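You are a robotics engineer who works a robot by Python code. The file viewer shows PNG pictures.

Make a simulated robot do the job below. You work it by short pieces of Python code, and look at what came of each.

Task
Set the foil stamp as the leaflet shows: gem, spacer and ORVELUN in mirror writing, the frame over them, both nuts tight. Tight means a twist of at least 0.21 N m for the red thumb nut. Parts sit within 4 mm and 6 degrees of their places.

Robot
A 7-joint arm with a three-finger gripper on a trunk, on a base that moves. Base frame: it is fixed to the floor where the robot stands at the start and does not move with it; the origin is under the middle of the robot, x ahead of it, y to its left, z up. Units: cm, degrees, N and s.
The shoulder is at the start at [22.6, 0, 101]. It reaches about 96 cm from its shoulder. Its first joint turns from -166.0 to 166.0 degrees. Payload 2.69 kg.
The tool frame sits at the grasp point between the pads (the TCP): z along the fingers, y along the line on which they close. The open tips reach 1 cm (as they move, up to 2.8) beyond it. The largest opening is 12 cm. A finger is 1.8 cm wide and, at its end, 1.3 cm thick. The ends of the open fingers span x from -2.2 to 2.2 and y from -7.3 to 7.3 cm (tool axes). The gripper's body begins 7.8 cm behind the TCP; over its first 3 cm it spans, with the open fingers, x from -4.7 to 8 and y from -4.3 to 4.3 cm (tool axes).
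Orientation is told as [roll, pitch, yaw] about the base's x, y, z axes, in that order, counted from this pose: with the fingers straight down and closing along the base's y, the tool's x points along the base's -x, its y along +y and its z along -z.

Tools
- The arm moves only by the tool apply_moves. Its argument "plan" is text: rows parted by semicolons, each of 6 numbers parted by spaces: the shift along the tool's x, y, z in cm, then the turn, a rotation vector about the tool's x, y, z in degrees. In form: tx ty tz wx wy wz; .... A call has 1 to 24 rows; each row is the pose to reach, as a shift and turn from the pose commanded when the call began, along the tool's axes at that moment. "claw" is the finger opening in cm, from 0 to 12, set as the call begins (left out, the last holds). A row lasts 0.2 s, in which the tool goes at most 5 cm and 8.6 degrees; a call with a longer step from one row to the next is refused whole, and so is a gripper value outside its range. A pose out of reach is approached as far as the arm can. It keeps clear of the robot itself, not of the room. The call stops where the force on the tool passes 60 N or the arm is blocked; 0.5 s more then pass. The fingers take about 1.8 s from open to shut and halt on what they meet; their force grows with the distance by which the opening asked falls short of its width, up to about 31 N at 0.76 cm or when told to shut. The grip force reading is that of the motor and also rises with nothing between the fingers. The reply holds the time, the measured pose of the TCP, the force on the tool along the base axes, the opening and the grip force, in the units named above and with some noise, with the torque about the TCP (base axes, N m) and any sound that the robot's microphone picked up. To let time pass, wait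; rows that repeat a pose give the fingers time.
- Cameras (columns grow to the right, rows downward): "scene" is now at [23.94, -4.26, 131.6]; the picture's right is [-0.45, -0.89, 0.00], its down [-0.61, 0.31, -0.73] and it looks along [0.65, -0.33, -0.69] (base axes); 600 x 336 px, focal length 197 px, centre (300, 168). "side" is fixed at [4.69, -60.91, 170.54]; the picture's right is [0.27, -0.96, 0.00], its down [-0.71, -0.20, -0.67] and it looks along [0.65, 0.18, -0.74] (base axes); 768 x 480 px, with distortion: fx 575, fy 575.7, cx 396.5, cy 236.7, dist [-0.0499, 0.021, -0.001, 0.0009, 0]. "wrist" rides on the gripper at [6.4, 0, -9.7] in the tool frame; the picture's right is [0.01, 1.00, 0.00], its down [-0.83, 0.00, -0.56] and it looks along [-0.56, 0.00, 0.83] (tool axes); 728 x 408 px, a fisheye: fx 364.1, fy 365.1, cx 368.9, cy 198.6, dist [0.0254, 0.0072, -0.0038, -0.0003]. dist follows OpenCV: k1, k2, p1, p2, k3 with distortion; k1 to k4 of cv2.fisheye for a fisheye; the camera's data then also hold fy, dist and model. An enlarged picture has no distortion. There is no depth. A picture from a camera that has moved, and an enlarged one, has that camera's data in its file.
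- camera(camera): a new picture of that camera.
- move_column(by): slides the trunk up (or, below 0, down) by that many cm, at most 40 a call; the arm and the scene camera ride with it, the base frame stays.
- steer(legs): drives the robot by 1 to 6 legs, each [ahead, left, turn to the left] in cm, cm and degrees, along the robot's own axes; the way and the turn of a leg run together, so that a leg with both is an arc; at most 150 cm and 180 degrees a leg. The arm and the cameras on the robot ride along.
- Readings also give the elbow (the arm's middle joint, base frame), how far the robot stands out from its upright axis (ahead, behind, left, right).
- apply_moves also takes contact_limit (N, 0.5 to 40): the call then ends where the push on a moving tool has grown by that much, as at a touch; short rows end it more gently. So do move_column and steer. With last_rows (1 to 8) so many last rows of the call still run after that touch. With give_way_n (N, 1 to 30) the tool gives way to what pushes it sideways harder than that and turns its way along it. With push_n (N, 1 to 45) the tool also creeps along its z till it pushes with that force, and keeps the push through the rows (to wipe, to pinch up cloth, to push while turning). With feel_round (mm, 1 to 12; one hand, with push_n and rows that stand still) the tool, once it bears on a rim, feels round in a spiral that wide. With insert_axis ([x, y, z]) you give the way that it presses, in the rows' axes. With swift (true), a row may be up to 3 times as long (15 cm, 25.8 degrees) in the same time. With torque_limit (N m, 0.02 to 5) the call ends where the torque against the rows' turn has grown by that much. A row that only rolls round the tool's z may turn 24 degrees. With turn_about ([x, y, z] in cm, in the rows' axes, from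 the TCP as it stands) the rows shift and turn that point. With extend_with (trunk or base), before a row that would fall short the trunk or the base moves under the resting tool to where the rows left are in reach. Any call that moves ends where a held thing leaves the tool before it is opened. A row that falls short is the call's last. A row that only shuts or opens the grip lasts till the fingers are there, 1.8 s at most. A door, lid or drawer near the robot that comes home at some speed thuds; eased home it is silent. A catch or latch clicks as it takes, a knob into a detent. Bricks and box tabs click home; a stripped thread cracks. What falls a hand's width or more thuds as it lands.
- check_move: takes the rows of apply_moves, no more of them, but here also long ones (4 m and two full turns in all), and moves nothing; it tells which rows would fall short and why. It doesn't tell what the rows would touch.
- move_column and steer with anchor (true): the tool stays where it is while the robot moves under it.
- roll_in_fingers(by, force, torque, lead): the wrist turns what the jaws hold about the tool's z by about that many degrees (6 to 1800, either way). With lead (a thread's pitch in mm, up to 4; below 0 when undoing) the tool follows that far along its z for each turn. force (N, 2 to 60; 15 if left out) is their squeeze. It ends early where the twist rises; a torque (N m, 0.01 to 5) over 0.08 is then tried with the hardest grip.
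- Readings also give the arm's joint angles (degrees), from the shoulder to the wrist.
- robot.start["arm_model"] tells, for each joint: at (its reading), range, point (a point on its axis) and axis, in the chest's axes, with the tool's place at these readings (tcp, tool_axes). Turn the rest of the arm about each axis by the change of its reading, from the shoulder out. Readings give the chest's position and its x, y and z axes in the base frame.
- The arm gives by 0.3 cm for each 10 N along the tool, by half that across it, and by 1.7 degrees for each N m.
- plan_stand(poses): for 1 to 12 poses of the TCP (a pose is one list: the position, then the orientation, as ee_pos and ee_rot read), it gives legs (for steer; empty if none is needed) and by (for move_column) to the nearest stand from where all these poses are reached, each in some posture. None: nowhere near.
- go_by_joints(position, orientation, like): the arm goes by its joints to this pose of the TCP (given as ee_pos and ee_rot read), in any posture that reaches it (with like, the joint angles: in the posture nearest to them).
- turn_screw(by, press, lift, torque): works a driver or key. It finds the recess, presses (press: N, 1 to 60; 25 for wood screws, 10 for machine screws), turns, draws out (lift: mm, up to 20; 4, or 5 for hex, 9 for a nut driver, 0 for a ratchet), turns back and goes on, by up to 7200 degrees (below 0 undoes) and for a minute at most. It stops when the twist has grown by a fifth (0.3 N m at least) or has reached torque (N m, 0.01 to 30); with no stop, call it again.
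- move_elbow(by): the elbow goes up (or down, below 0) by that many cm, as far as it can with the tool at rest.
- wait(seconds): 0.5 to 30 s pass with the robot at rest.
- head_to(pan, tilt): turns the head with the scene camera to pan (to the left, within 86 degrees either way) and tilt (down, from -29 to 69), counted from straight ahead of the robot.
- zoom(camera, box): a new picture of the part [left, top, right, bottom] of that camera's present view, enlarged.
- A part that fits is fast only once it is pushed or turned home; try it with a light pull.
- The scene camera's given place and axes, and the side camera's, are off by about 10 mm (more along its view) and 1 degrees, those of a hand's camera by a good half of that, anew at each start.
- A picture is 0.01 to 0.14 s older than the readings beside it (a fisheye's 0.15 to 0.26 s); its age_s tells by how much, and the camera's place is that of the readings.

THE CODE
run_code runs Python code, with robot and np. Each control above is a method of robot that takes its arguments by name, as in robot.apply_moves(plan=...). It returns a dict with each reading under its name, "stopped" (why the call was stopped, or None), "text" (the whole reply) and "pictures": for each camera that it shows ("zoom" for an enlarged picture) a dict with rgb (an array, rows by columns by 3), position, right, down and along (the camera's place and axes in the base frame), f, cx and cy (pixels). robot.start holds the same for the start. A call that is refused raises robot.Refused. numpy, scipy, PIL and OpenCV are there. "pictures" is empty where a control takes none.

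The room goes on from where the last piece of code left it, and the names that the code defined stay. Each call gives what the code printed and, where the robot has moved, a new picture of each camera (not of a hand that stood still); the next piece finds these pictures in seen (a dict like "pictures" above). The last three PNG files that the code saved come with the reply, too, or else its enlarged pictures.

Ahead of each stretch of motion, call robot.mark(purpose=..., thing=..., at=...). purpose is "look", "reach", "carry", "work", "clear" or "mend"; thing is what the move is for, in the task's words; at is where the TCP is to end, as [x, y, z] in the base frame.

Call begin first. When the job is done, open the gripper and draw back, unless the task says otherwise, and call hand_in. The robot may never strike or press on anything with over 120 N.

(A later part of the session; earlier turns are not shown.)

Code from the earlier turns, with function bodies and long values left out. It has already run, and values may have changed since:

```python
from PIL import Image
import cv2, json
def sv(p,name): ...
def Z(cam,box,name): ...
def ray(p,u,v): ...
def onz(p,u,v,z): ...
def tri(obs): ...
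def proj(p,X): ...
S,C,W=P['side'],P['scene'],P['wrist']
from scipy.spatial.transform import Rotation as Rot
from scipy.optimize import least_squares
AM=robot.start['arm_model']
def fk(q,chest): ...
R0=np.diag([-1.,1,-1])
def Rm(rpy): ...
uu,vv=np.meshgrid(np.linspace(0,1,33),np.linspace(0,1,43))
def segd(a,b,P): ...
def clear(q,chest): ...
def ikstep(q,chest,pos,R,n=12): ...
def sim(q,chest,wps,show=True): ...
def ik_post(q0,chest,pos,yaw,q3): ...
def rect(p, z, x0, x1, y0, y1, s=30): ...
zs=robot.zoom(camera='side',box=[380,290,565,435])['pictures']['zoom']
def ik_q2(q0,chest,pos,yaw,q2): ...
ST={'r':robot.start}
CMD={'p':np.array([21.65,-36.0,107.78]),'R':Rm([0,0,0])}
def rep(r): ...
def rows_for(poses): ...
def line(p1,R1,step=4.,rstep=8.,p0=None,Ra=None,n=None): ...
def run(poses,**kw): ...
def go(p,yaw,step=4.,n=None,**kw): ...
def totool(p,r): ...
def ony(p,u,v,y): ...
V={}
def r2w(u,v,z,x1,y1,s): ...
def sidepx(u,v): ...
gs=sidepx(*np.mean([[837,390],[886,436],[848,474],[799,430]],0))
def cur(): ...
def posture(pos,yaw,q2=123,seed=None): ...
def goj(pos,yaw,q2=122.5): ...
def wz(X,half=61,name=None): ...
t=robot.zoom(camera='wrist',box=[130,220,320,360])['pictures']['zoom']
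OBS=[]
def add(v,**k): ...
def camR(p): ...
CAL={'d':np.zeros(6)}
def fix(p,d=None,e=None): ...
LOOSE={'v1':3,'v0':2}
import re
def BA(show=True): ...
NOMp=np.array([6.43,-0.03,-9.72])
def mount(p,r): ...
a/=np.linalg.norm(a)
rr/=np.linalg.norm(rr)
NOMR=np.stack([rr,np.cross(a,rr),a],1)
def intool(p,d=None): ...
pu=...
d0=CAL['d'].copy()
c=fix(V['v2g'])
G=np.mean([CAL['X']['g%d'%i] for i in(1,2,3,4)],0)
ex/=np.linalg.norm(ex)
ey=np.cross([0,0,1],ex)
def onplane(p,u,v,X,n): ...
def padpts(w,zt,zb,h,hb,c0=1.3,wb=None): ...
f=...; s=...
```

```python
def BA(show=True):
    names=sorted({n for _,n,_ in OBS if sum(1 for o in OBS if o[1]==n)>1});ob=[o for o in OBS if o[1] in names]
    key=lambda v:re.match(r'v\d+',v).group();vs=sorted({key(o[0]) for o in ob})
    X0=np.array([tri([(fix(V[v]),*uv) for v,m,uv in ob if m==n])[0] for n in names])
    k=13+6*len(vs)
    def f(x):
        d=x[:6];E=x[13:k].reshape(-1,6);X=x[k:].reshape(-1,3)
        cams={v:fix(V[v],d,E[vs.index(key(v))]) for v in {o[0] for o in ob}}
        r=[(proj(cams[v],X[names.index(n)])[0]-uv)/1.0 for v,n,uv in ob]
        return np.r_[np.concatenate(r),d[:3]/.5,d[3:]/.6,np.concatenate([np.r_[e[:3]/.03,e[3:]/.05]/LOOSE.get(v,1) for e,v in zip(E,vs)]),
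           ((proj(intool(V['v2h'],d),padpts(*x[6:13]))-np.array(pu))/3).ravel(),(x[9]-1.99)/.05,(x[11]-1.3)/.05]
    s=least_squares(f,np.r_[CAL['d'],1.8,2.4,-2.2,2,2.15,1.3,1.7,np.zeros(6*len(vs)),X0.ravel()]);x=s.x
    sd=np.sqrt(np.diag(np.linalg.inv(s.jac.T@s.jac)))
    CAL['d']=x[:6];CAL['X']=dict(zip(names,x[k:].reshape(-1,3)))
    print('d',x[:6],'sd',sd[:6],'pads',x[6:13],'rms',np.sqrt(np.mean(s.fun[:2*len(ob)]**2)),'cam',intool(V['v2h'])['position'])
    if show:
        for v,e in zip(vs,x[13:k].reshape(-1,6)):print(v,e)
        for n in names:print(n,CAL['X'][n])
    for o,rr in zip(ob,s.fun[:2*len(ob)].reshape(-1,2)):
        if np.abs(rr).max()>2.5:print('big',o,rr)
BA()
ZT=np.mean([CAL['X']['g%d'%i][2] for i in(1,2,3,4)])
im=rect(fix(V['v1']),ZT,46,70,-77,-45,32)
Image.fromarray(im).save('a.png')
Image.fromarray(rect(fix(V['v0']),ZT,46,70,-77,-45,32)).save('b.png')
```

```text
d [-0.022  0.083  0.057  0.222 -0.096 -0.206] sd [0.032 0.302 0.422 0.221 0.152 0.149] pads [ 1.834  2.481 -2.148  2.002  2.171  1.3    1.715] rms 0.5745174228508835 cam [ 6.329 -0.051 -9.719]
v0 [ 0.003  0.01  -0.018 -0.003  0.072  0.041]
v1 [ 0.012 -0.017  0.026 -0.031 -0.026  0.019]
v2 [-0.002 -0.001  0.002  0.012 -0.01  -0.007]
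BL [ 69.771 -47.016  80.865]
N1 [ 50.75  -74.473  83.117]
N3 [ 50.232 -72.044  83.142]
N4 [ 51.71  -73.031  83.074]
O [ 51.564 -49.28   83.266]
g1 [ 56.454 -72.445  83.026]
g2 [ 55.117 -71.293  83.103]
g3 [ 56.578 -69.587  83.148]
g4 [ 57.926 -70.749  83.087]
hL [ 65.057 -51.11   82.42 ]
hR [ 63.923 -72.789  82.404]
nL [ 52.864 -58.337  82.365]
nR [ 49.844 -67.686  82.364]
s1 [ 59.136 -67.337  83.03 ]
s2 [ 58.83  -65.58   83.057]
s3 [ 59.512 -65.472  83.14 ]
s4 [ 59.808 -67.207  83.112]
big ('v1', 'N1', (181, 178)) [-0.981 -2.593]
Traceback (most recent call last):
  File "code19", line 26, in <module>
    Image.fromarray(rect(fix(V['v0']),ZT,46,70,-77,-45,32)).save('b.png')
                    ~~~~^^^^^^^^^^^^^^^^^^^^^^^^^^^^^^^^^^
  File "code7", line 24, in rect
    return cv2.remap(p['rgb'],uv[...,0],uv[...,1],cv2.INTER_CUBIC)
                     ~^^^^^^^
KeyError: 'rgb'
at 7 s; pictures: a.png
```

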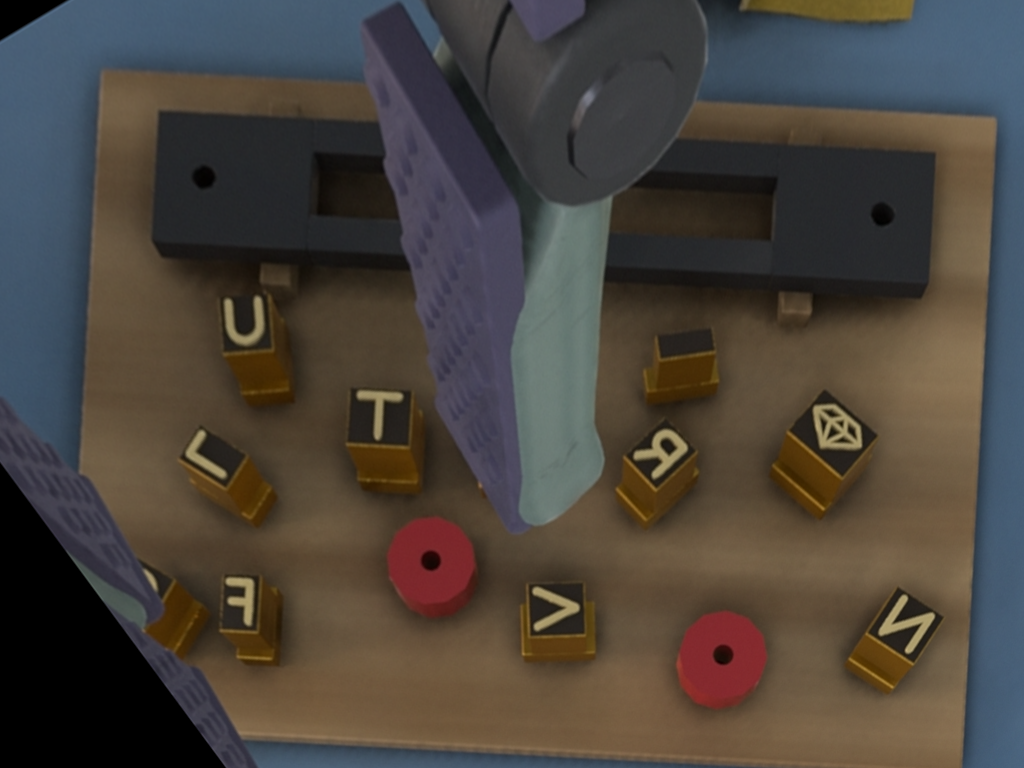

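```python
G=np.mean([CAL['X']['g%d'%i] for i in(1,2,3,4)],0);ex=CAL['X']['g4']-CAL['X']['g1']+CAL['X']['g3']-CAL['X']['g2'];print(G,np.degrees(np.arctan2(ex[1],ex[0])),ZT)
# side camera against the wrist camera's points
Xs=CAL['X']
so=[(G,gs),(Xs['nR'],sidepx(741,644)),(Xs['hR'],sidepx(893,221)),(Xs['nL'],sidepx(460,551)),(Xs['hL'],sidepx(241,180)),(Xs['O'],sidepx(182,574))]
lb,e=tri([(fix(W),417,253),(fix(V['v1f']),611,376)]);print('leaf BR',lb,e)
def f(d):
    return np.r_[np.concatenate([(proj(fix(zs,d),X)[0]-uv)/1.5 for X,uv in so]),(proj(fix(S,d),lb)[0]-[287,361])/1.5,d[:3]/1,d[3:]/1]
s=least_squares(f,np.zeros(6));DS=s.x;print(DS,s.fun.round(1))
so=[(Xs['BL'],(344,161)),(lb,(338,218)),(onz(fix(S,DS),552,442,80.8),(444,177)),(onz(fix(S,DS),375,387,80.8),(380,201))]
s=least_squares(lambda d:np.r_[np.concatenate([(proj(fix(C,d),X)[0]-uv)/1 for X,uv in so]),d[:3]/1,d[3:]/1],np.zeros(6));DC=s.x;print(DC,s.fun.round(1))
TL=tri([(fix(S,DS),83,147),(fix(C,DC),128,155)]);print(TL,onz(fix(S,DS),305,197,TL[0][2]))
print('holder corner',onz(fix(S,DS),288,185,81.5),'table back',onz(fix(S,DS),614,243,80),onz(fix(S,DS),178,144,80))
q,ch=cur();_=sim(q,ch,[[56.5,-71,84.3,49],[56.5,-71,90,49],[75,-55,92,60],[86,-30,92,75],[88,-8,92,87],[88,-4,86,87]])
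```

```text
[ 56.519 -71.019  83.091] 49.231278598757555 83.09108790039289
leaf BR [ 48.462 -29.55   80.847] [0.04, 0.04]
[-0.131  0.209 -0.052 -0.452  0.447 -0.448] [ 0.2 -0.4 -0.4  0.1  0.3  0.  -0.4  0.1  0.1  0.1  0.3  0.  -0.1  0.3 -0.1  0.2 -0.1 -0.5  0.4 -0.4]
[-0.331 -0.169 -0.494  0.657 -0.038 -1.308] [ 0.1 -0.1 -0.1  0.6  0.1 -0.7 -0.1 -0.  -0.3 -0.2 -0.5  0.7 -0.  -1.3]
(array([ 64.666,  12.197, 107.277]), [0.54, 0.54]) [ 63.271 -30.162 107.277]
holder corner [ 89.813 -12.51   81.5  ] table back [ 93.972 -84.617  80.   ] [97.4   20.377 80.   ]
[ 56.5 -71.   84.3  49. ] q [ 31. 113. 112.  82.  62.  73.  27.] e0.00 elb [ 62. -36. 117.] clr [ 3.8  3.6 14.7 33.7]
[ 56.5 -71.   90.   49. ] q [ 30. 117. 109.  80.  59.  78.  29.] e0.00 elb [ 61. -36. 119.] clr [ 4.6  4.4 15.1 33.8]
[ 75. -55.  92.  60.] q [  2. 121. 107.  86.  57.  78.  40.] e0.00 elb [ 66. -21. 121.] clr [ 4.7  4.7  9.1 19.8]
[ 86. -30.  92.  75.] q [-31. 123. 105.  93.  56.  76.  52.] e0.00 elb [ 62.  -3. 122.] clr [ 5.   6.3  9.5 12.7]
[88. -8. 92. 87.] q [-54. 123. 105.  91.  57.  76.  64.] e0.00 elb [ 56.   7. 122.] clr [ 7.7  7.5  8.  14.5]
[88. -4. 86. 87.] q [-56. 118. 110.  92.  61.  72.  67.] e0.00 elb [ 56.   9. 119.] clr [ 8.8  7.3  4.  15.5]
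at 7 s; pictures: none, as the robot has not moved
```

```python
LF=np.array([[48.4,-29.5,80.7],[63.3,-30.2,107.6],[64.7,12.2,107.6],[50.0,12.9,80.7]])
LP=(LF[0]+(LF[1]-LF[0])*uu[...,None]+(LF[3]-LF[0])*vv[...,None]).reshape(-1,3)
r=go([G[0],G[1],86.6],49.2,step=2.5,claw=3.0)
r=rep(robot.wait(seconds=0.5))
V['v3']=Z('wrist',[200,0,600,400],'a.png')
V['v3g']=wz(G,name='b.png')
V['v3b']=Z('wrist',[380,0,580,200],'c.png')
def tcp_from(p):
    R=camR(p)@NOMR.T;return p['position']-R@NOMp,R
t,R=tcp_from(V['v3']);print(t,Rot.from_matrix(R@R0).as_euler('xyz',degrees=True))
for v in('v3','v3g','v3b'):
    print(v,{n:tuple(proj(fix(V[v]),X)[0].round(0).tolist()) for n,X in CAL['X'].items() if np.all(abs(proj(fix(V[v]),X)[0]-364)<364)})
```

```text
t 7.7 stop None pos [56.45, -70.83, 86.58] rot [0.1, 0.0, 49.2] F [-0.4, 0.2, -0.4] M [0.0, -0.04, 0.02] gap 2.96 0.1
   q [29.0, 110.4, 104.4, 81.0, 67.2, 80.0, 25.6] elb [62.96, -35.89, 114.9] chest [ 24.56 -16.27 103.42] clr [ 2.5  2.4 13.9 33.1]
t 8.2 stop None pos [56.45, -70.83, 86.55] rot [0.1, -0.1, 49.2] F [-0.3, -0.5, 0.3] M [0.0, -0.02, -0.03] gap 2.96 0.1
   q [29.0, 110.5, 104.5, 81.0, 67.2, 80.0, 25.6] elb [62.96, -35.89, 114.9] chest [ 24.56 -16.27 103.42] clr [ 2.5  2.4 13.9 33.1]
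[ 56.354 -70.996  86.571] [ 0.116 -0.097 49.087]
v3 {'BL': (385.0, 676.0), 'N1': (392.0, 18.0), 'N3': (472.0, 98.0), 'N4': (393.0, 108.0), 'O': (718.0, 579.0), 'g1': (260.0, 251.0), 'g2': (325.0, 253.0), 'g3': (323.0, 326.0), 'g4': (262.0, 325.0), 'hL': (419.0, 650.0), 'hR': (87.0, 376.0), 'nL': (590.0, 460.0), 'nR': (557.0, 219.0), 's1': (305.0, 413.0), 's2': (345.0, 439.0), 's3': (331.0, 452.0), 's4': (292.0, 427.0)}
v3g {'g1': (242.0, 212.0), 'g2': (506.0, 218.0), 'g3': (496.0, 514.0), 'g4': (251.0, 509.0)}
v3b {'N1': (164.0, 23.0), 'N3': (326.0, 185.0), 'N4': (166.0, 204.0), 'g2': (28.0, 499.0), 'g3': (23.0, 648.0), 'nR': (499.0, 430.0)}
at 8 s; pictures: scene, wrist, side, a.png, b.png, c.png
```

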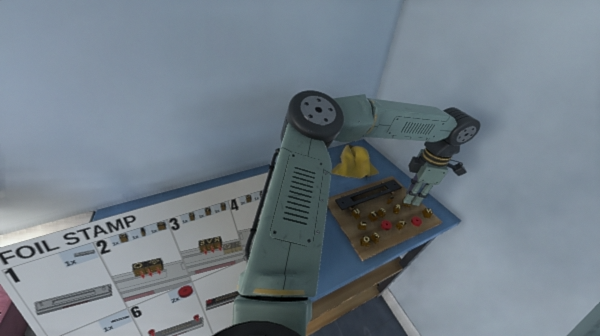

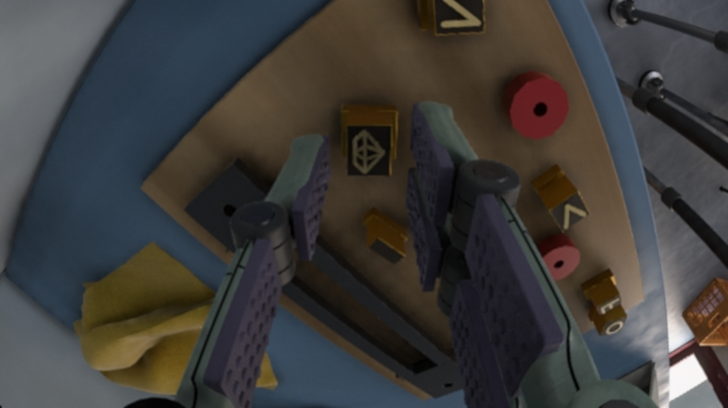

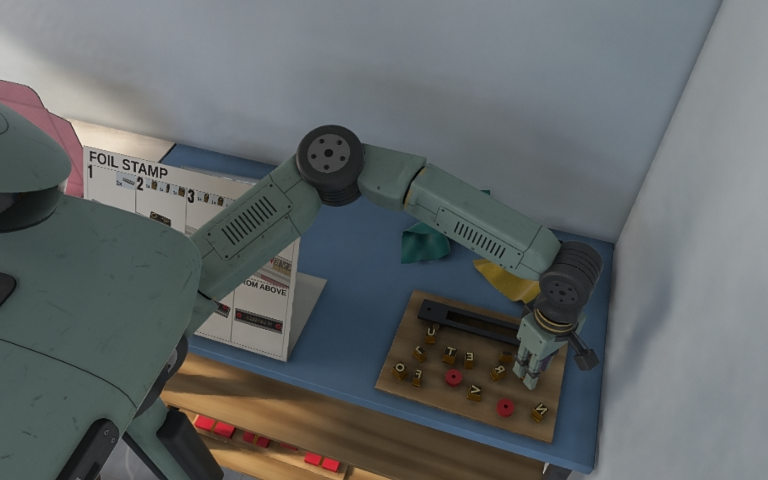

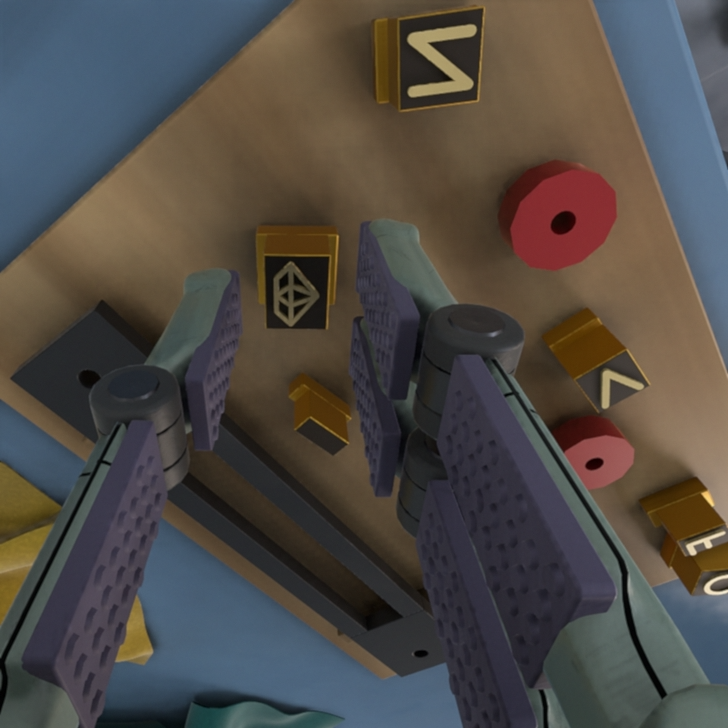

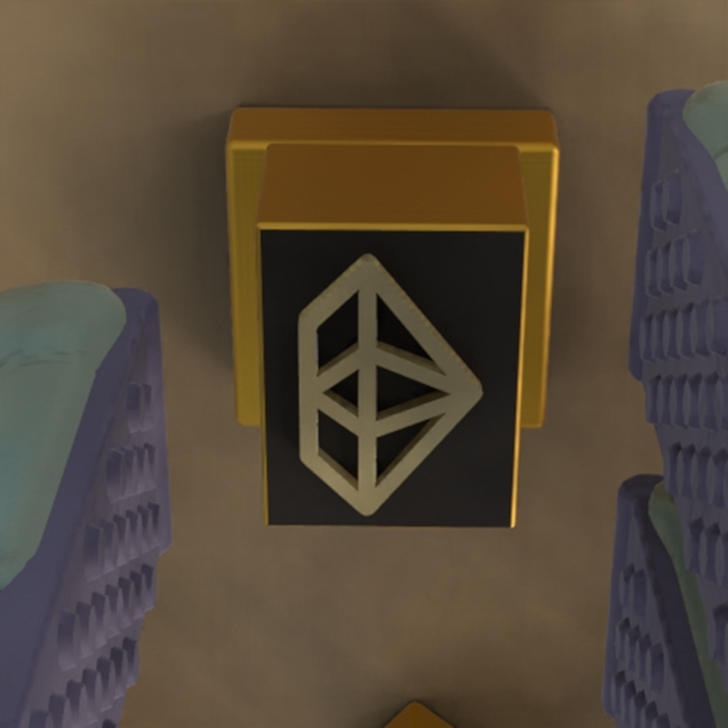

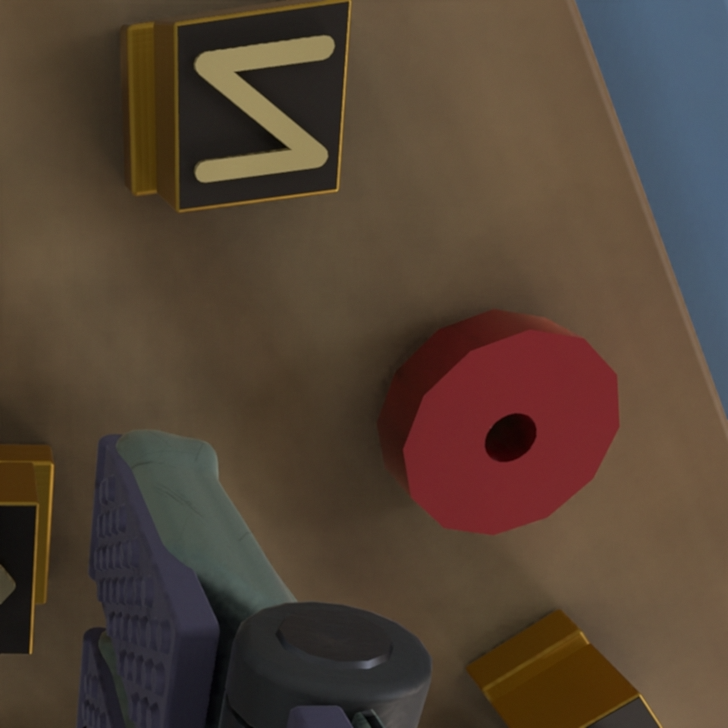

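```python
def gray(p): return cv2.cvtColor(p['rgb'],cv2.COLOR_RGB2GRAY).astype(np.float32)
box=[310,90,432,212]
ref=robot.zoom(camera='wrist',box=box)['pictures']['zoom']
for i in range(7):
    r=robot.wait(seconds=1.0);ST['r']=r;z=robot.zoom(camera='wrist',box=box)['pictures']['zoom']
    sh=cv2.phaseCorrelate(gray(ref)[100:560,200:560],gray(z)[100:560,200:560])[0]
    t,R=tcp_from(z)
    print(r['t'],r['ee_pos'],r['ee_rot'],t,Rot.from_matrix(R@R0).as_euler('xyz',degrees=True),np.round(sh,1),fk(r['joint angles'],np.array(r['chest position']))[0],r['joint angles'][1])
```

```text
9.2 [56.45, -70.83, 86.56] [0.1, -0.1, 49.2] [ 56.354 -70.997  86.581] [ 0.113 -0.094 49.088] [-0.3 -0.1] [ 56.426 -70.975  86.648] 110.5
10.2 [56.45, -70.83, 86.56] [0.1, -0.1, 49.2] [ 56.354 -70.996  86.58 ] [ 0.115 -0.092 49.091] [-0.4 -0. ] [ 56.426 -70.975  86.648] 110.5
11.2 [56.45, -70.83, 86.56] [0.1, -0.1, 49.2] [ 56.354 -70.997  86.581] [ 0.113 -0.094 49.088] [-0.3 -0.1] [ 56.426 -70.975  86.648] 110.5
12.2 [56.45, -70.83, 86.56] [0.1, -0.1, 49.2] [ 56.354 -70.997  86.581] [ 0.113 -0.094 49.088] [-0.3 -0.1] [ 56.426 -70.975  86.648] 110.5
13.2 [56.45, -70.83, 86.56] [0.1, -0.1, 49.2] [ 56.354 -70.996  86.58 ] [ 0.115 -0.092 49.089] [-0.3 -0. ] [ 56.426 -70.975  86.648] 110.5
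14.2 [56.45, -70.83, 86.56] [0.1, -0.1, 49.2] [ 56.354 -70.996  86.58 ] [ 0.115 -0.092 49.091] [-0.2 -0.2] [ 56.426 -70.975  86.648] 110.5
15.2 [56.45, -70.83, 86.56] [0.1, -0.1, 49.2] [ 56.354 -70.996  86.58 ] [ 0.115 -0.092 49.089] [-0.3 -0.1] [ 56.426 -70.975  86.648] 110.5
at 15 s; pictures: scene, wrist, side, 061_zoom.png, 063_zoom.png, 065_zoom.png
```

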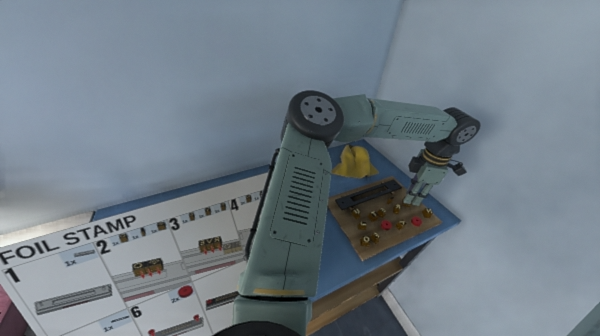

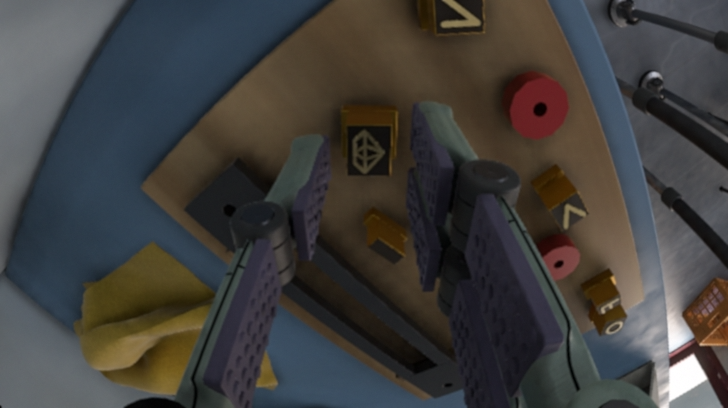

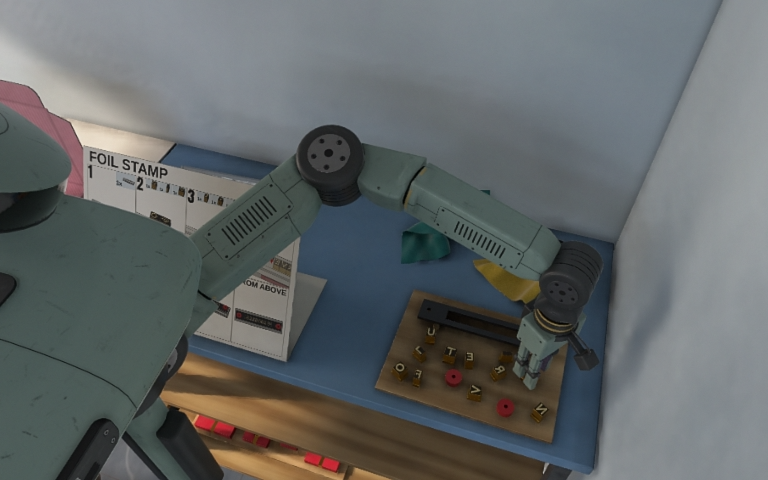

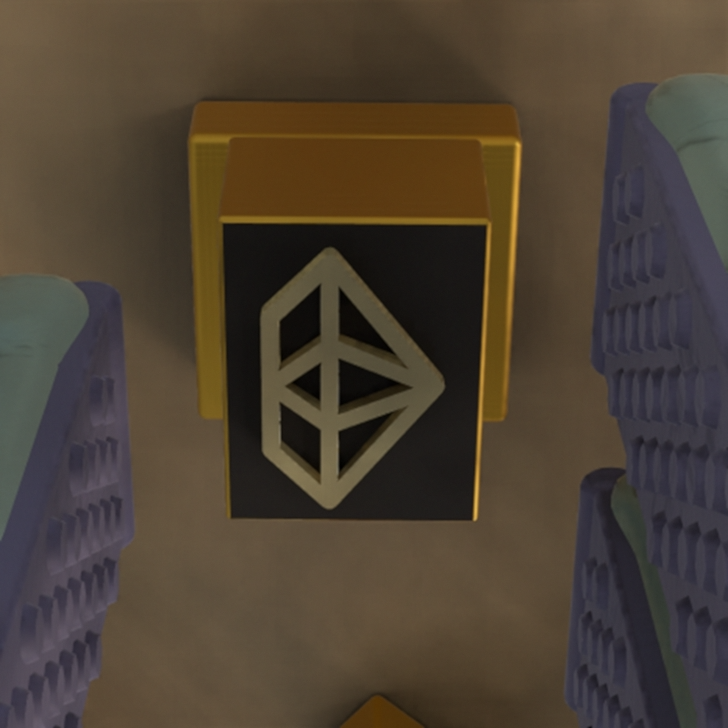

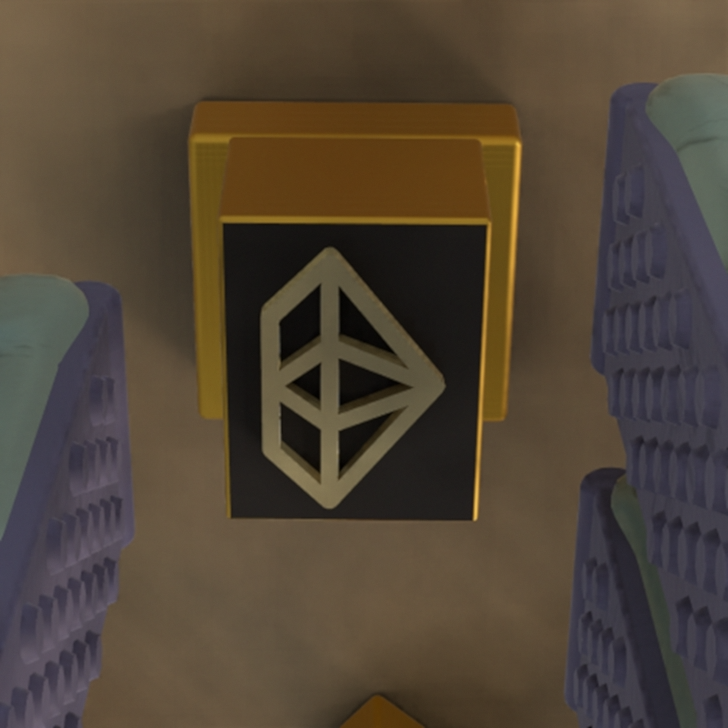

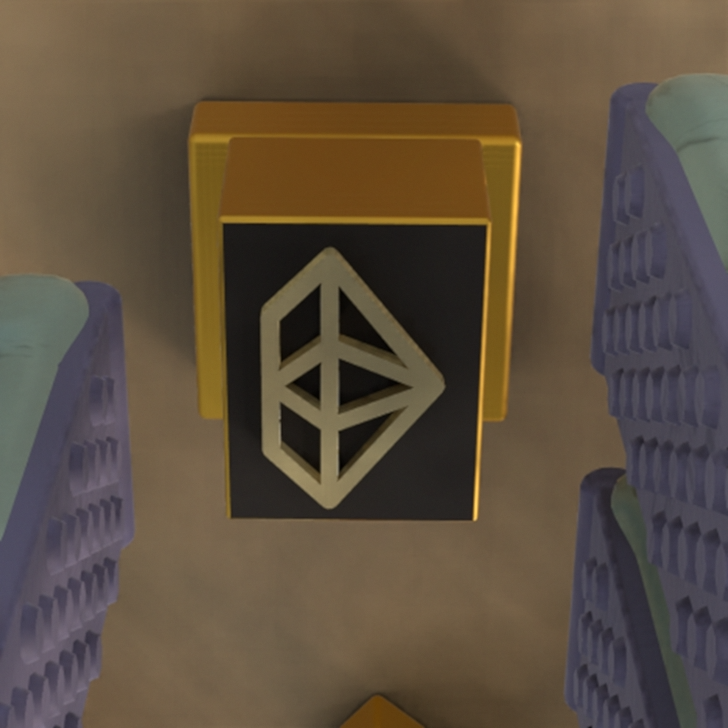

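```python
def here(p):
    # picture with its camera placed by the commanded TCP and the measured orientation
    q=dict(p);R=camR(p)@NOMR.T;q['position']=CMD['p']+R@NOMp;return fix(q)
c=here(V['v3g'])
cs=np.array([onz(c,u,v,ZT) for u,v in [(259,227),(528,229),(514,527),(267,525)]]);print(cs,cs.mean(0),np.linalg.norm(cs[0]-cs[1]),np.linalg.norm(cs[2]-cs[1]))
G=cs.mean(0)
r=rep(robot.move_elbow(by=6));print(r['text'][:200])
q,ch=cur();_=sim(q,ch,[[G[0],G[1],84.35,49.2]])
r=go([G[0],G[1],84.35],49.2,n=2)
r=rep(robot.wait(seconds=0.5))
V['v4g']=wz(G,half=80,name='b.png')
```

```text
[[ 56.59  -72.324  83.091]
 [ 55.23  -71.146  83.091]
 [ 56.738 -69.403  83.091]
 [ 58.1   -70.586  83.091]] [ 56.665 -70.864  83.091] 1.7995564010220344 2.3047820051096966
t 16.3 stop None pos [56.46, -70.82, 86.56] rot [0.0, 0.0, 49.2] F [0.1, -0.2, -0.1] M [-0.01, 0.0, 0.0] gap 2.96 0.0
   q [34.5, 122.1, 122.0, 81.1, 50.4, 69.0, 32.4] elb [58.74, -36.67, 120.89] chest [ 24.53 -16.47 103.43] clr [ 8.3  8.6 16.9 33.2]
t: 16.3
ee_pos: [56.46, -70.82, 86.56]
ee_rot: [0.0, 0.0, 49.2]
contact_force: [0.1, -0.2, -0.1]
moment: [-0.01, 0.0, 0.0]
finger_gap: 2.96
finger_force: 0.0
joint angles: [34.5, 122.1, 122.0, 81.1, 5
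[ 56.665 -70.864  84.35   49.2  ] q [ 34. 121. 123.  82.  52.  67.  32.] e0.00 elb [ 59. -37. 120.] clr [ 7.6  7.8 16.2 32.9]
t 17.0 stop None pos [56.59, -70.93, 84.2] rot [0.1, -0.1, 49.2] F [-0.1, -0.3, -0.2] M [0.02, 0.03, 0.02] gap 2.96 0.0
   q [33.5, 119.0, 120.3, 81.9, 54.4, 68.5, 30.5] elb [59.85, -36.63, 119.12] chest [ 24.46 -16.48 103.34] clr [ 6.8  6.9 15.9 33.1]
t 17.5 stop None pos [56.57, -70.95, 84.23] rot [0.1, -0.1, 49.2] F [0.0, -0.1, -0.1] M [0.01, 0.04, -0.04] gap 2.96 0.1
   q [33.5, 119.0, 120.3, 81.9, 54.4, 68.5, 30.5] elb [59.85, -36.63, 119.12] chest [ 24.46 -16.47 103.35] clr [ 6.8  6.9 15.9 33.1]
at 18 s; pictures: scene, wrist, side, b.png
```

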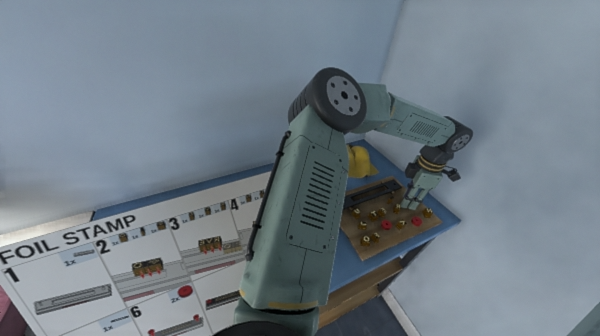

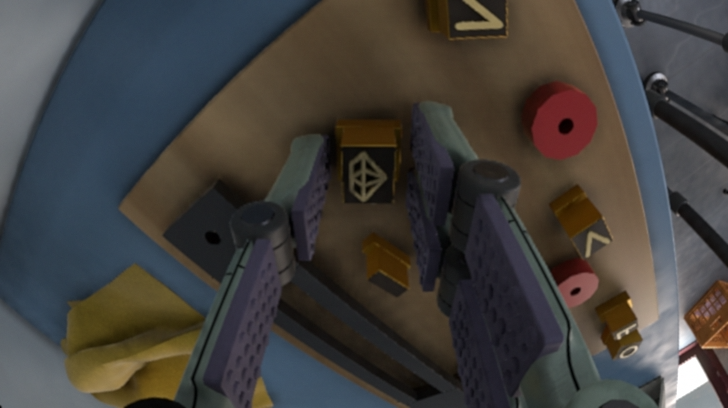

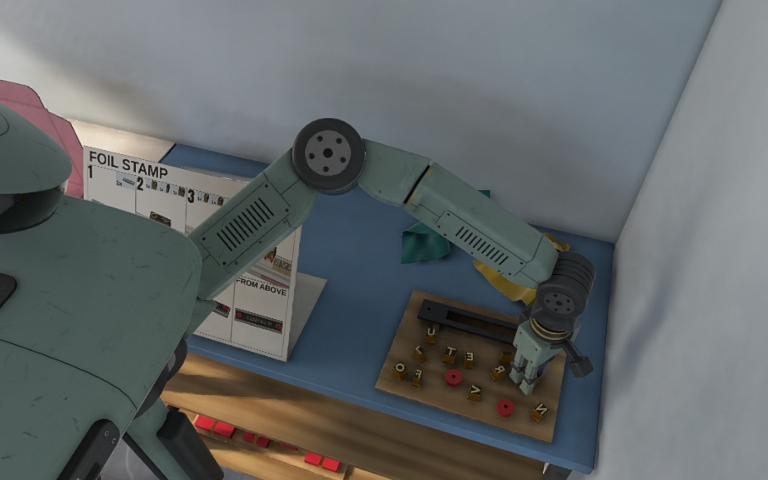

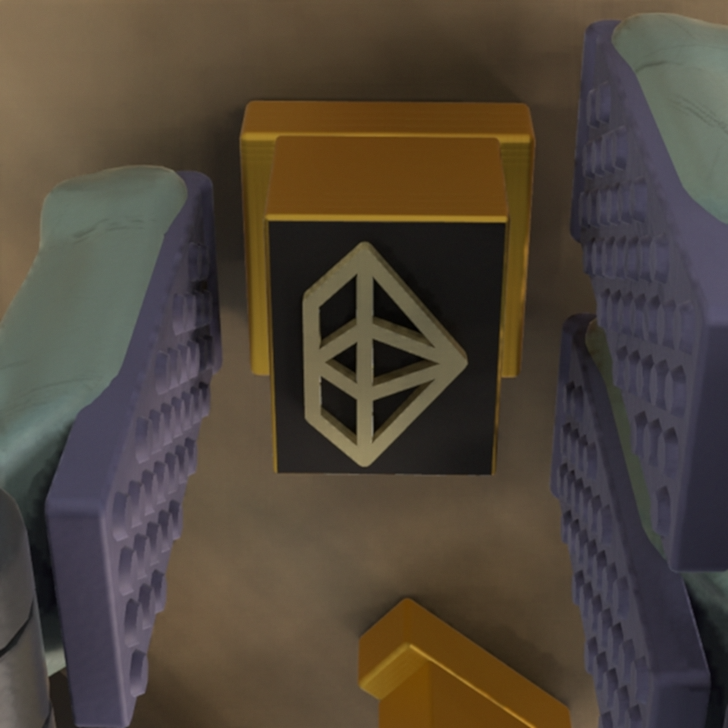

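```python
def top_in_tool(p,uv,depth=1.8):
    # uv: near-left, near-right, far-right, far-left corners of the top face
    c=intool(p)
    P_=np.array([onz(c,u,v,1.0) for u,v in uv]);k=depth/((np.linalg.norm(P_[0]-P_[1])+np.linalg.norm(P_[2]-P_[3]))/2)
    P_=c['position']+(P_-c['position'])*k
    e=P_[1]-P_[0]+P_[2]-P_[3];e2=P_[0]-P_[3]+P_[1]-P_[2]
    print('centre',P_.mean(0),'width',np.linalg.norm(e2)/2,'ang',np.degrees(np.arctan2(-e[0],e[1])),np.degrees(np.arctan2(e2[1],e2[0])))
    return P_
P_=top_in_tool(V['v4g'],[(266,218),(509,219),(497,475),(274,473)])
c=intool(V['v4g'])
for uv in [(241,134),(535,136),(246,101),(531,103)]:print(onplane(c,*uv,P_[0],np.array([1,0,0])))
def hold(n=1,**kw): return run([(CMD['p'],CMD['R'])]*n,**kw)
r=hold(1,claw=1.45)
r=rep(robot.wait(seconds=0.5))
HB=[300,95,440,235]
V['gem_held']=Z('wrist',HB,'b.png')
```

```text
centre [ 0.116 -0.042  0.974] width 2.2775954999271404 ang -0.10339840205724737 -0.045371464165902986
[ 1.251 -1.245  2.554]
[1.251 1.159 2.564]
[ 1.251 -1.259  3.279]
[1.251 1.178 3.288]
t 18.6 stop None pos [56.65, -70.92, 84.35] rot [0.1, 0.0, 49.2] F [0.2, 0.1, 2.4] M [0.03, 0.02, 0.06] gap 1.82 12.4
   q [33.5, 119.0, 120.2, 81.9, 54.3, 68.6, 30.6] elb [59.85, -36.63, 119.12] chest [ 24.45 -16.46 103.35] clr [ 6.8  6.9 15.9 33.1]
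t 19.1 stop None pos [56.65, -70.92, 84.35] rot [0.1, 0.0, 49.2] F [-0.2, -0.5, 2.0] M [0.02, 0.04, 0.02] gap 1.82 11.6
   q [33.5, 119.0, 120.2, 81.9, 54.3, 68.6, 30.5] elb [59.85, -36.63, 119.12] chest [ 24.45 -16.46 103.35] clr [ 6.8  6.9 15.9 33.1]
at 19 s; pictures: scene, wrist, side, b.png
```

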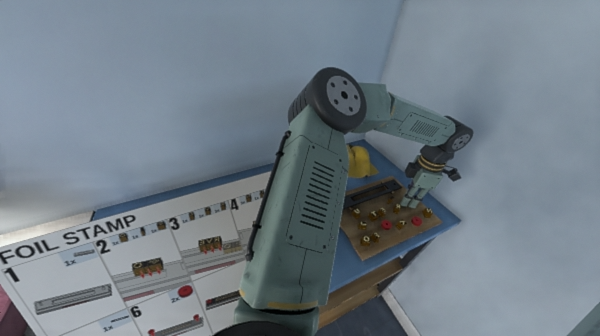

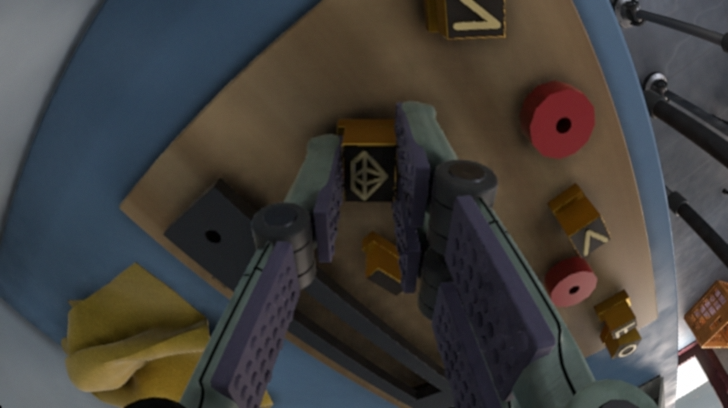

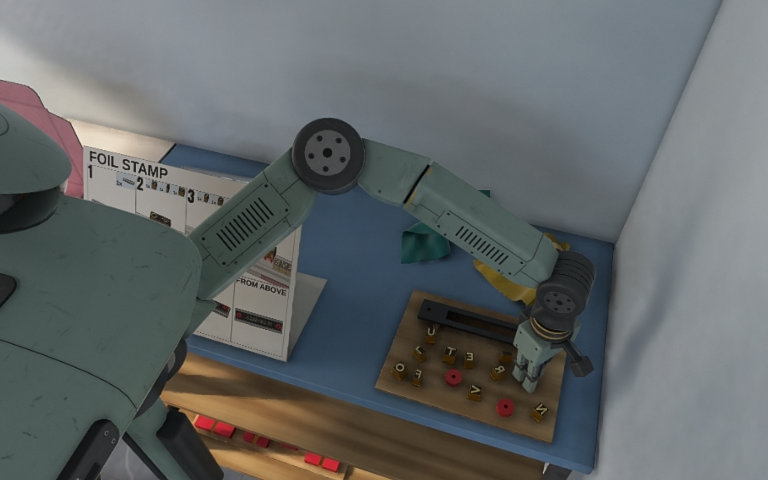

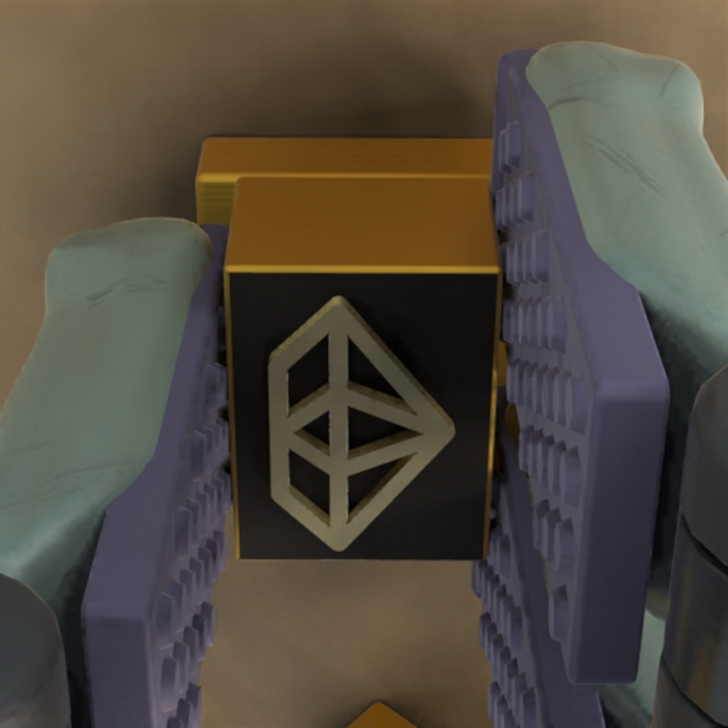

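```python
P_=top_in_tool(V['gem_held'],[(225,269),(502,271),(488,560),(236,559)])
def jpath(pos,yaw,q2=118.6):
    q,e,c=posture(pos,yaw,q2);q0,ch=cur()
    T=np.array([fk(q0+(q-q0)*s,ch)[0] for s in np.linspace(0,1,11)]);mc=np.min([clear(q0+(q-q0)*s,ch) for s in np.linspace(0,1,21)],0)
    return T,mc
robot.mark(purpose='carry',thing='gem',at=[86,-5,85])
r=go(CMD['p']+[0,0,5.5],49.2,n=2)
T,mc=jpath([85.5,-8,93],87.5);print(T.round(1),mc)
if mc.min()>3 and T[:,2].min()>88 and T[:,0].max()<88:
    r=goj([85.5,-8,93],87.5);r=rep(robot.wait(seconds=0.5));print(r['stands out'])
    V['v5']=Z('wrist',[170,0,570,400],'a.png')
```

```text
centre [ 0.102 -0.006  1.088] width 2.2686948765057062 ang -0.18132287446345133 -0.2598023966843643
t 20.0 stop None pos [56.7, -71.02, 89.66] rot [0.1, 0.0, 49.3] F [0.0, 0.0, -0.9] M [0.04, -0.03, 0.01] gap 1.82 12.3
   q [29.6, 115.9, 107.1, 79.6, 60.9, 79.7, 28.3] elb [61.46, -35.48, 117.74] chest [ 24.66 -16.35 103.43] clr [ 5.   5.  15.2 33.1]
[[ 56.8 -71.   89.8]
 [ 63.6 -66.9  90.2]
 [ 69.6 -62.   90.5]
 [ 74.9 -56.4  90.8]
 [ 79.4 -50.2  91.1]
 [ 82.9 -43.5  91.4]
 [ 85.4 -36.5  91.8]
 [ 86.9 -29.3  92.1]
 [ 87.4 -22.1  92.4]
 [ 86.9 -14.9  92.7]
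 [ 85.5  -8.   93. ]] [ 3.238  3.897  7.552 13.345]
like [-59. 122. 100.  97.  58.  78.  61.] path clr [ 3.73   4.133  8.77  13.345]
t 23.7 stop None pos [85.54, -8.01, 92.91] rot [0.0, 0.1, 87.5] F [-0.3, 0.5, 0.1] M [-0.01, 0.01, 0.02] gap 1.82 12.0
   q [-59.4, 112.4, 90.7, 96.2, 67.6, 86.9, 56.6] elb [54.53, 10.73, 117.29] chest [ 24.48 -16.32 103.44] clr [ 8.6  7.1  5.3 13.4]
t 24.2 stop None pos [85.57, -8.05, 92.9] rot [0.0, 0.1, 87.6] F [0.1, -1.4, -1.5] M [-0.02, 0.01, -0.02] gap 1.82 12.1
   q [-59.4, 112.4, 90.8, 96.2, 67.6, 86.9, 56.4] elb [54.53, 10.73, 117.29] chest [ 24.49 -16.32 103.43] clr [ 8.5  7.   5.3 13.4]
[78.7, 30.6, 34.6, 30.6]
at 24 s; pictures: scene, wrist, side, a.png
```

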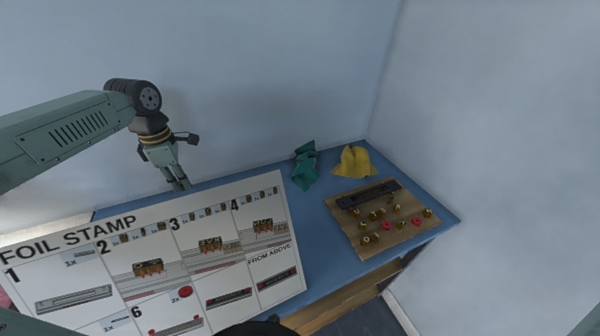

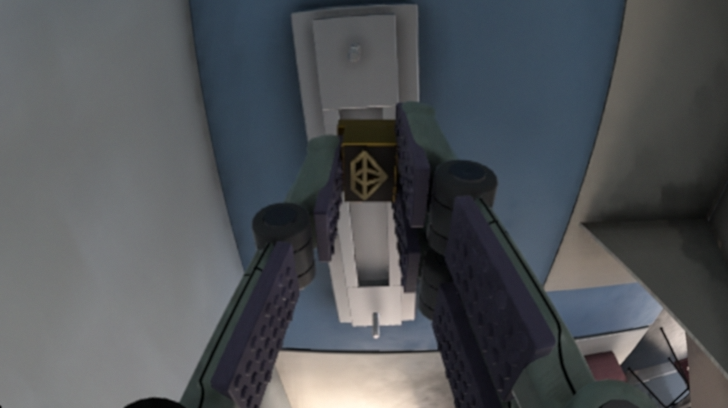

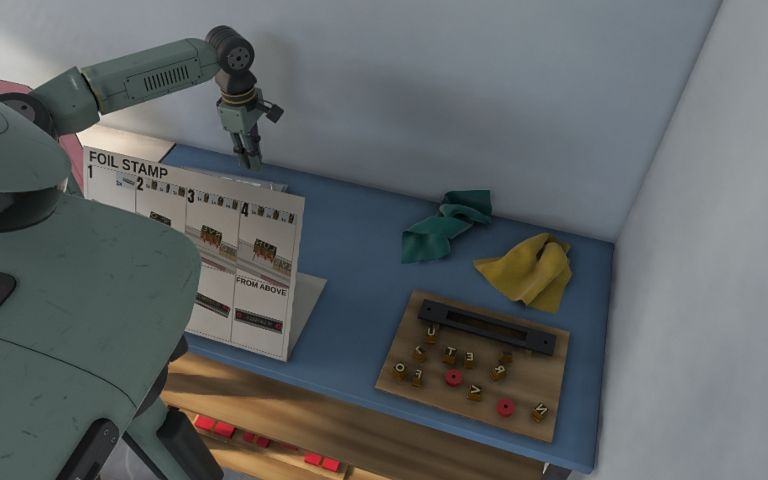

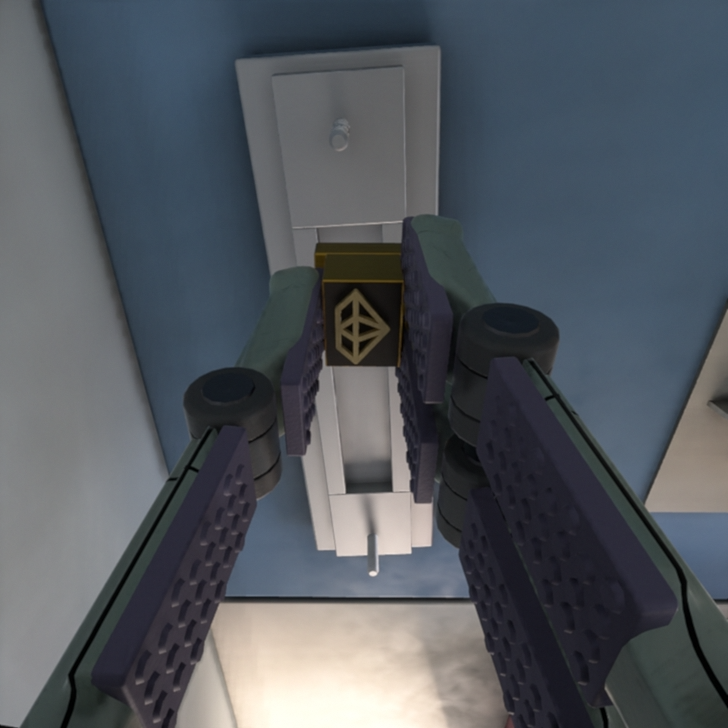

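```python
AX=np.array(AM['axis']);AX/=np.linalg.norm(AX,axis=1)[:,None];PT=np.array(AM['point']);AT=np.array(AM['at'])
def rodr(a,th):
    K=np.array([[0,-a[2],a[1]],[a[2],0,-a[0]],[-a[1],a[0],0]]);return np.eye(3)+np.sin(th)*K+(1-np.cos(th))*K@K
def fkj(q,chest):
    R=np.eye(3);t=np.zeros(3);P_=np.zeros((7,3));A=np.zeros((7,3))
    for i in range(7):
        P_[i]=R@PT[i]+t+chest;A[i]=R@AX[i]
        Ri=rodr(AX[i],np.radians(q[i]-AT[i]));t=R@(PT[i]-Ri@PT[i])+t;R=R@Ri
    T=R@np.array(AM['tcp'])+t+chest
    return T,R@np.array(AM['tool_axes']).T,np.vstack([np.cross(A,T-P_).T,A.T*30])*np.pi/180
def iks(q,chest,pos,R,frac=0,rest=AT):
    q=np.array(q,float)
    for it in range(8):
        t,Rc,J=fkj(q,chest);e=np.r_[pos-t,Rot.from_matrix(R@Rc.T).as_rotvec()*30]
        if it>1 and np.linalg.norm(e)<1e-2:break
        Ji=np.linalg.pinv(J);dq=Ji@e
        if it==0:dq+=frac*(np.eye(7)-Ji@J)@(rest-q)
        if q[1]+dq[1]>123:
            n=np.linalg.svd(J)[2][-1];dq+=n*(123-q[1]-dq[1])/n[1]
        q=q+dq
    return q
def sim2(q,chest,wps,g=.055,rest=AT,show=True,gy=0.):
    t,R,_=fk(q,chest); c0=np.r_[t,Rot.from_matrix(R@R0).as_euler('xyz',degrees=True)[2]]
    c0[3]+=360*round((wps[0][3]-c0[3])/360)
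    for w in wps:
        w=np.array(w,float);L=np.linalg.norm(w[:3]-c0[:3]);n=int(max(L/1.5,abs(w[3]-c0[3])/6))+1;mc=np.ones(4)*99
        for s in np.linspace(0,1,n+1)[1:]:
            c=c0+(w-c0)*s;q=iks(q,chest,c[:3],Rm([0,0,c[3]]),1-np.exp(-(g*L+gy*abs(w[3]-c0[3]))/n),rest)
            if show:mc=np.minimum(mc,clear(q,chest))
        c0=w
        if show:print(w,'q',q.round(1),'clr',mc.round(1))
    return q
ch=np.array([24.55,-16.3,103.4])
DATA=[(AT,np.array([12.57,.14,100.98]),[32,-44,103,30],[21.4,115.4,71.9,99.5,61.0,102.0,21.6]),
([30.0,118.8,107.5,79.1,58.0,80.5,31.4],ch,[56.5,-71,86.6,49.2],[29.0,110.5,104.5,81.0,67.2,80.0,25.6]),
([34.5,122.1,122.0,81.1,50.4,69.0,32.4],ch,[56.66,-70.86,84.35,49.2],[33.5,119.0,120.3,81.9,54.4,68.5,30.5]),
([33.5,119.0,120.2,81.9,54.3,68.6,30.5],ch,[56.66,-70.86,89.85,49.2],[29.6,115.9,107.1,79.6,60.9,79.7,28.3])]
for q0,c_,w,q1 in DATA: print(q1[1],[round(sim2(q0,c_,[w],g,show=False)[1],1) for g in(0,.03,.05,.08,.12,5)])
V['v5a']=Z('wrist',[285,0,425,140],'a.png')
V['v5b']=Z('wrist',[310,230,432,352],'b.png')
```

```text
115.4 [np.float64(115.3), np.float64(115.3), np.float64(115.3), np.float64(115.3), np.float64(115.3), np.float64(115.1)]
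110.5 [np.float64(115.2), np.float64(113.0), np.float64(111.6), np.float64(109.9), np.float64(107.9), np.float64(99.3)]
119.0 [np.float64(120.6), np.float64(119.4), np.float64(118.7), np.float64(117.6), np.float64(116.2), np.float64(97.7)]
115.9 [np.float64(122.8), np.float64(120.1), np.float64(118.4), np.float64(116.1), np.float64(113.5), np.float64(101.6)]
at 24 s; pictures: a.png, b.png
```

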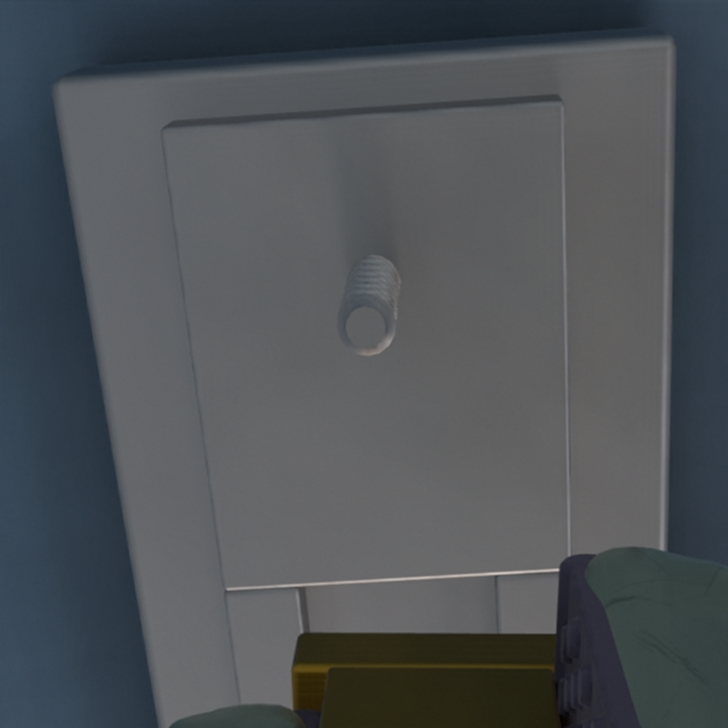

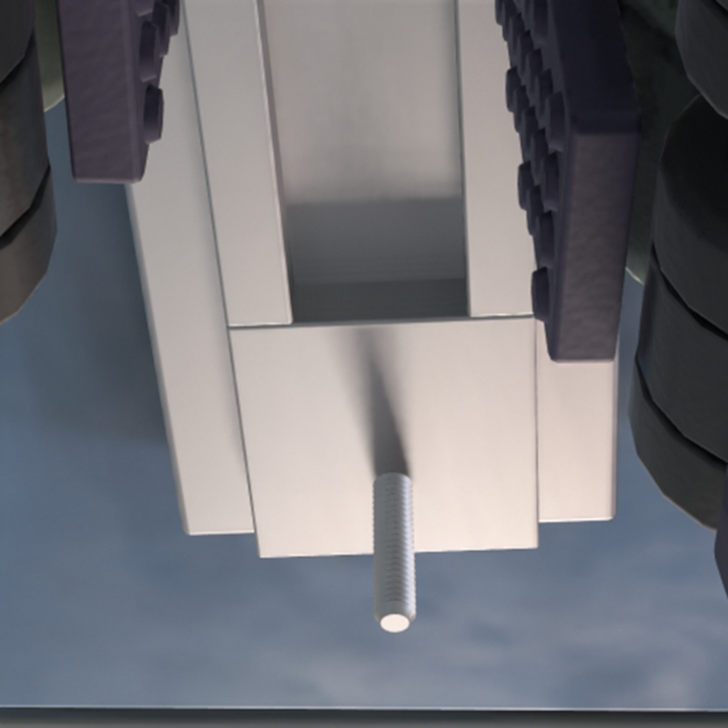

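```python
z1=Z('side',[165,140,295,221],'a.png')
c=here(V['v5a']);c2=here(V['v5b'])
print(tri([(c,55,88),(fix(S,DS),288,185)]),tri([(c,365,327),(fix(S,DS),271.5,183)]))
for z in (82,83,84,85):
    a=onz(c,365,327,z);b=onz(c2,395,622,z);print(z,a,b,np.linalg.norm(a-b))
for z in (81.5,82,82.5):
    a=onz(c,373,282,z);b=onz(c2,393,482,z);print(z,a,b,np.linalg.norm(a-b),onz(c,299,588,z),onz(c,498,575,z),onz(c2,290,324,z),onz(c2,470,317,z))
```

```text
(array([ 89.655, -12.738,  81.738]), [0.12, 0.12]) (array([ 86.165, -10.712,  84.888]), [0.07, 0.07])
82 [ 86.34  -10.213  82.   ] [85.658 15.392 82.   ] 25.613940232554338
83 [ 86.289 -10.409  83.   ] [85.639 13.961 83.   ] 24.37919419356643
84 [ 86.238 -10.606  84.   ] [85.621 12.531 84.   ] 23.144448154578523
85 [ 86.187 -10.802  85.   ] [85.603 11.1   85.   ] 21.90970211559061
81.5 [ 86.237 -10.628  81.5  ] [85.615 12.434 81.5  ] 23.070236941252276 [87.449 -6.829 81.5  ] [84.766 -6.918 81.5  ] [87.09   8.727 81.5  ] [84.361  8.66  81.5  ]
82 [ 86.215 -10.714  82.   ] [85.607 11.805 82.   ] 22.527262149864367 [87.398 -7.005 82.   ] [84.778 -7.092 82.   ] [87.047  8.185 82.   ] [84.383  8.12  82.   ]
82.5 [ 86.192 -10.8    82.5  ] [85.599 11.176 82.5  ] 21.984287358476454 [87.347 -7.18  82.5  ] [84.79  -7.265 82.5  ] [87.005  7.643 82.5  ] [84.405  7.58  82.5  ]
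at 24 s; pictures: a.png
```

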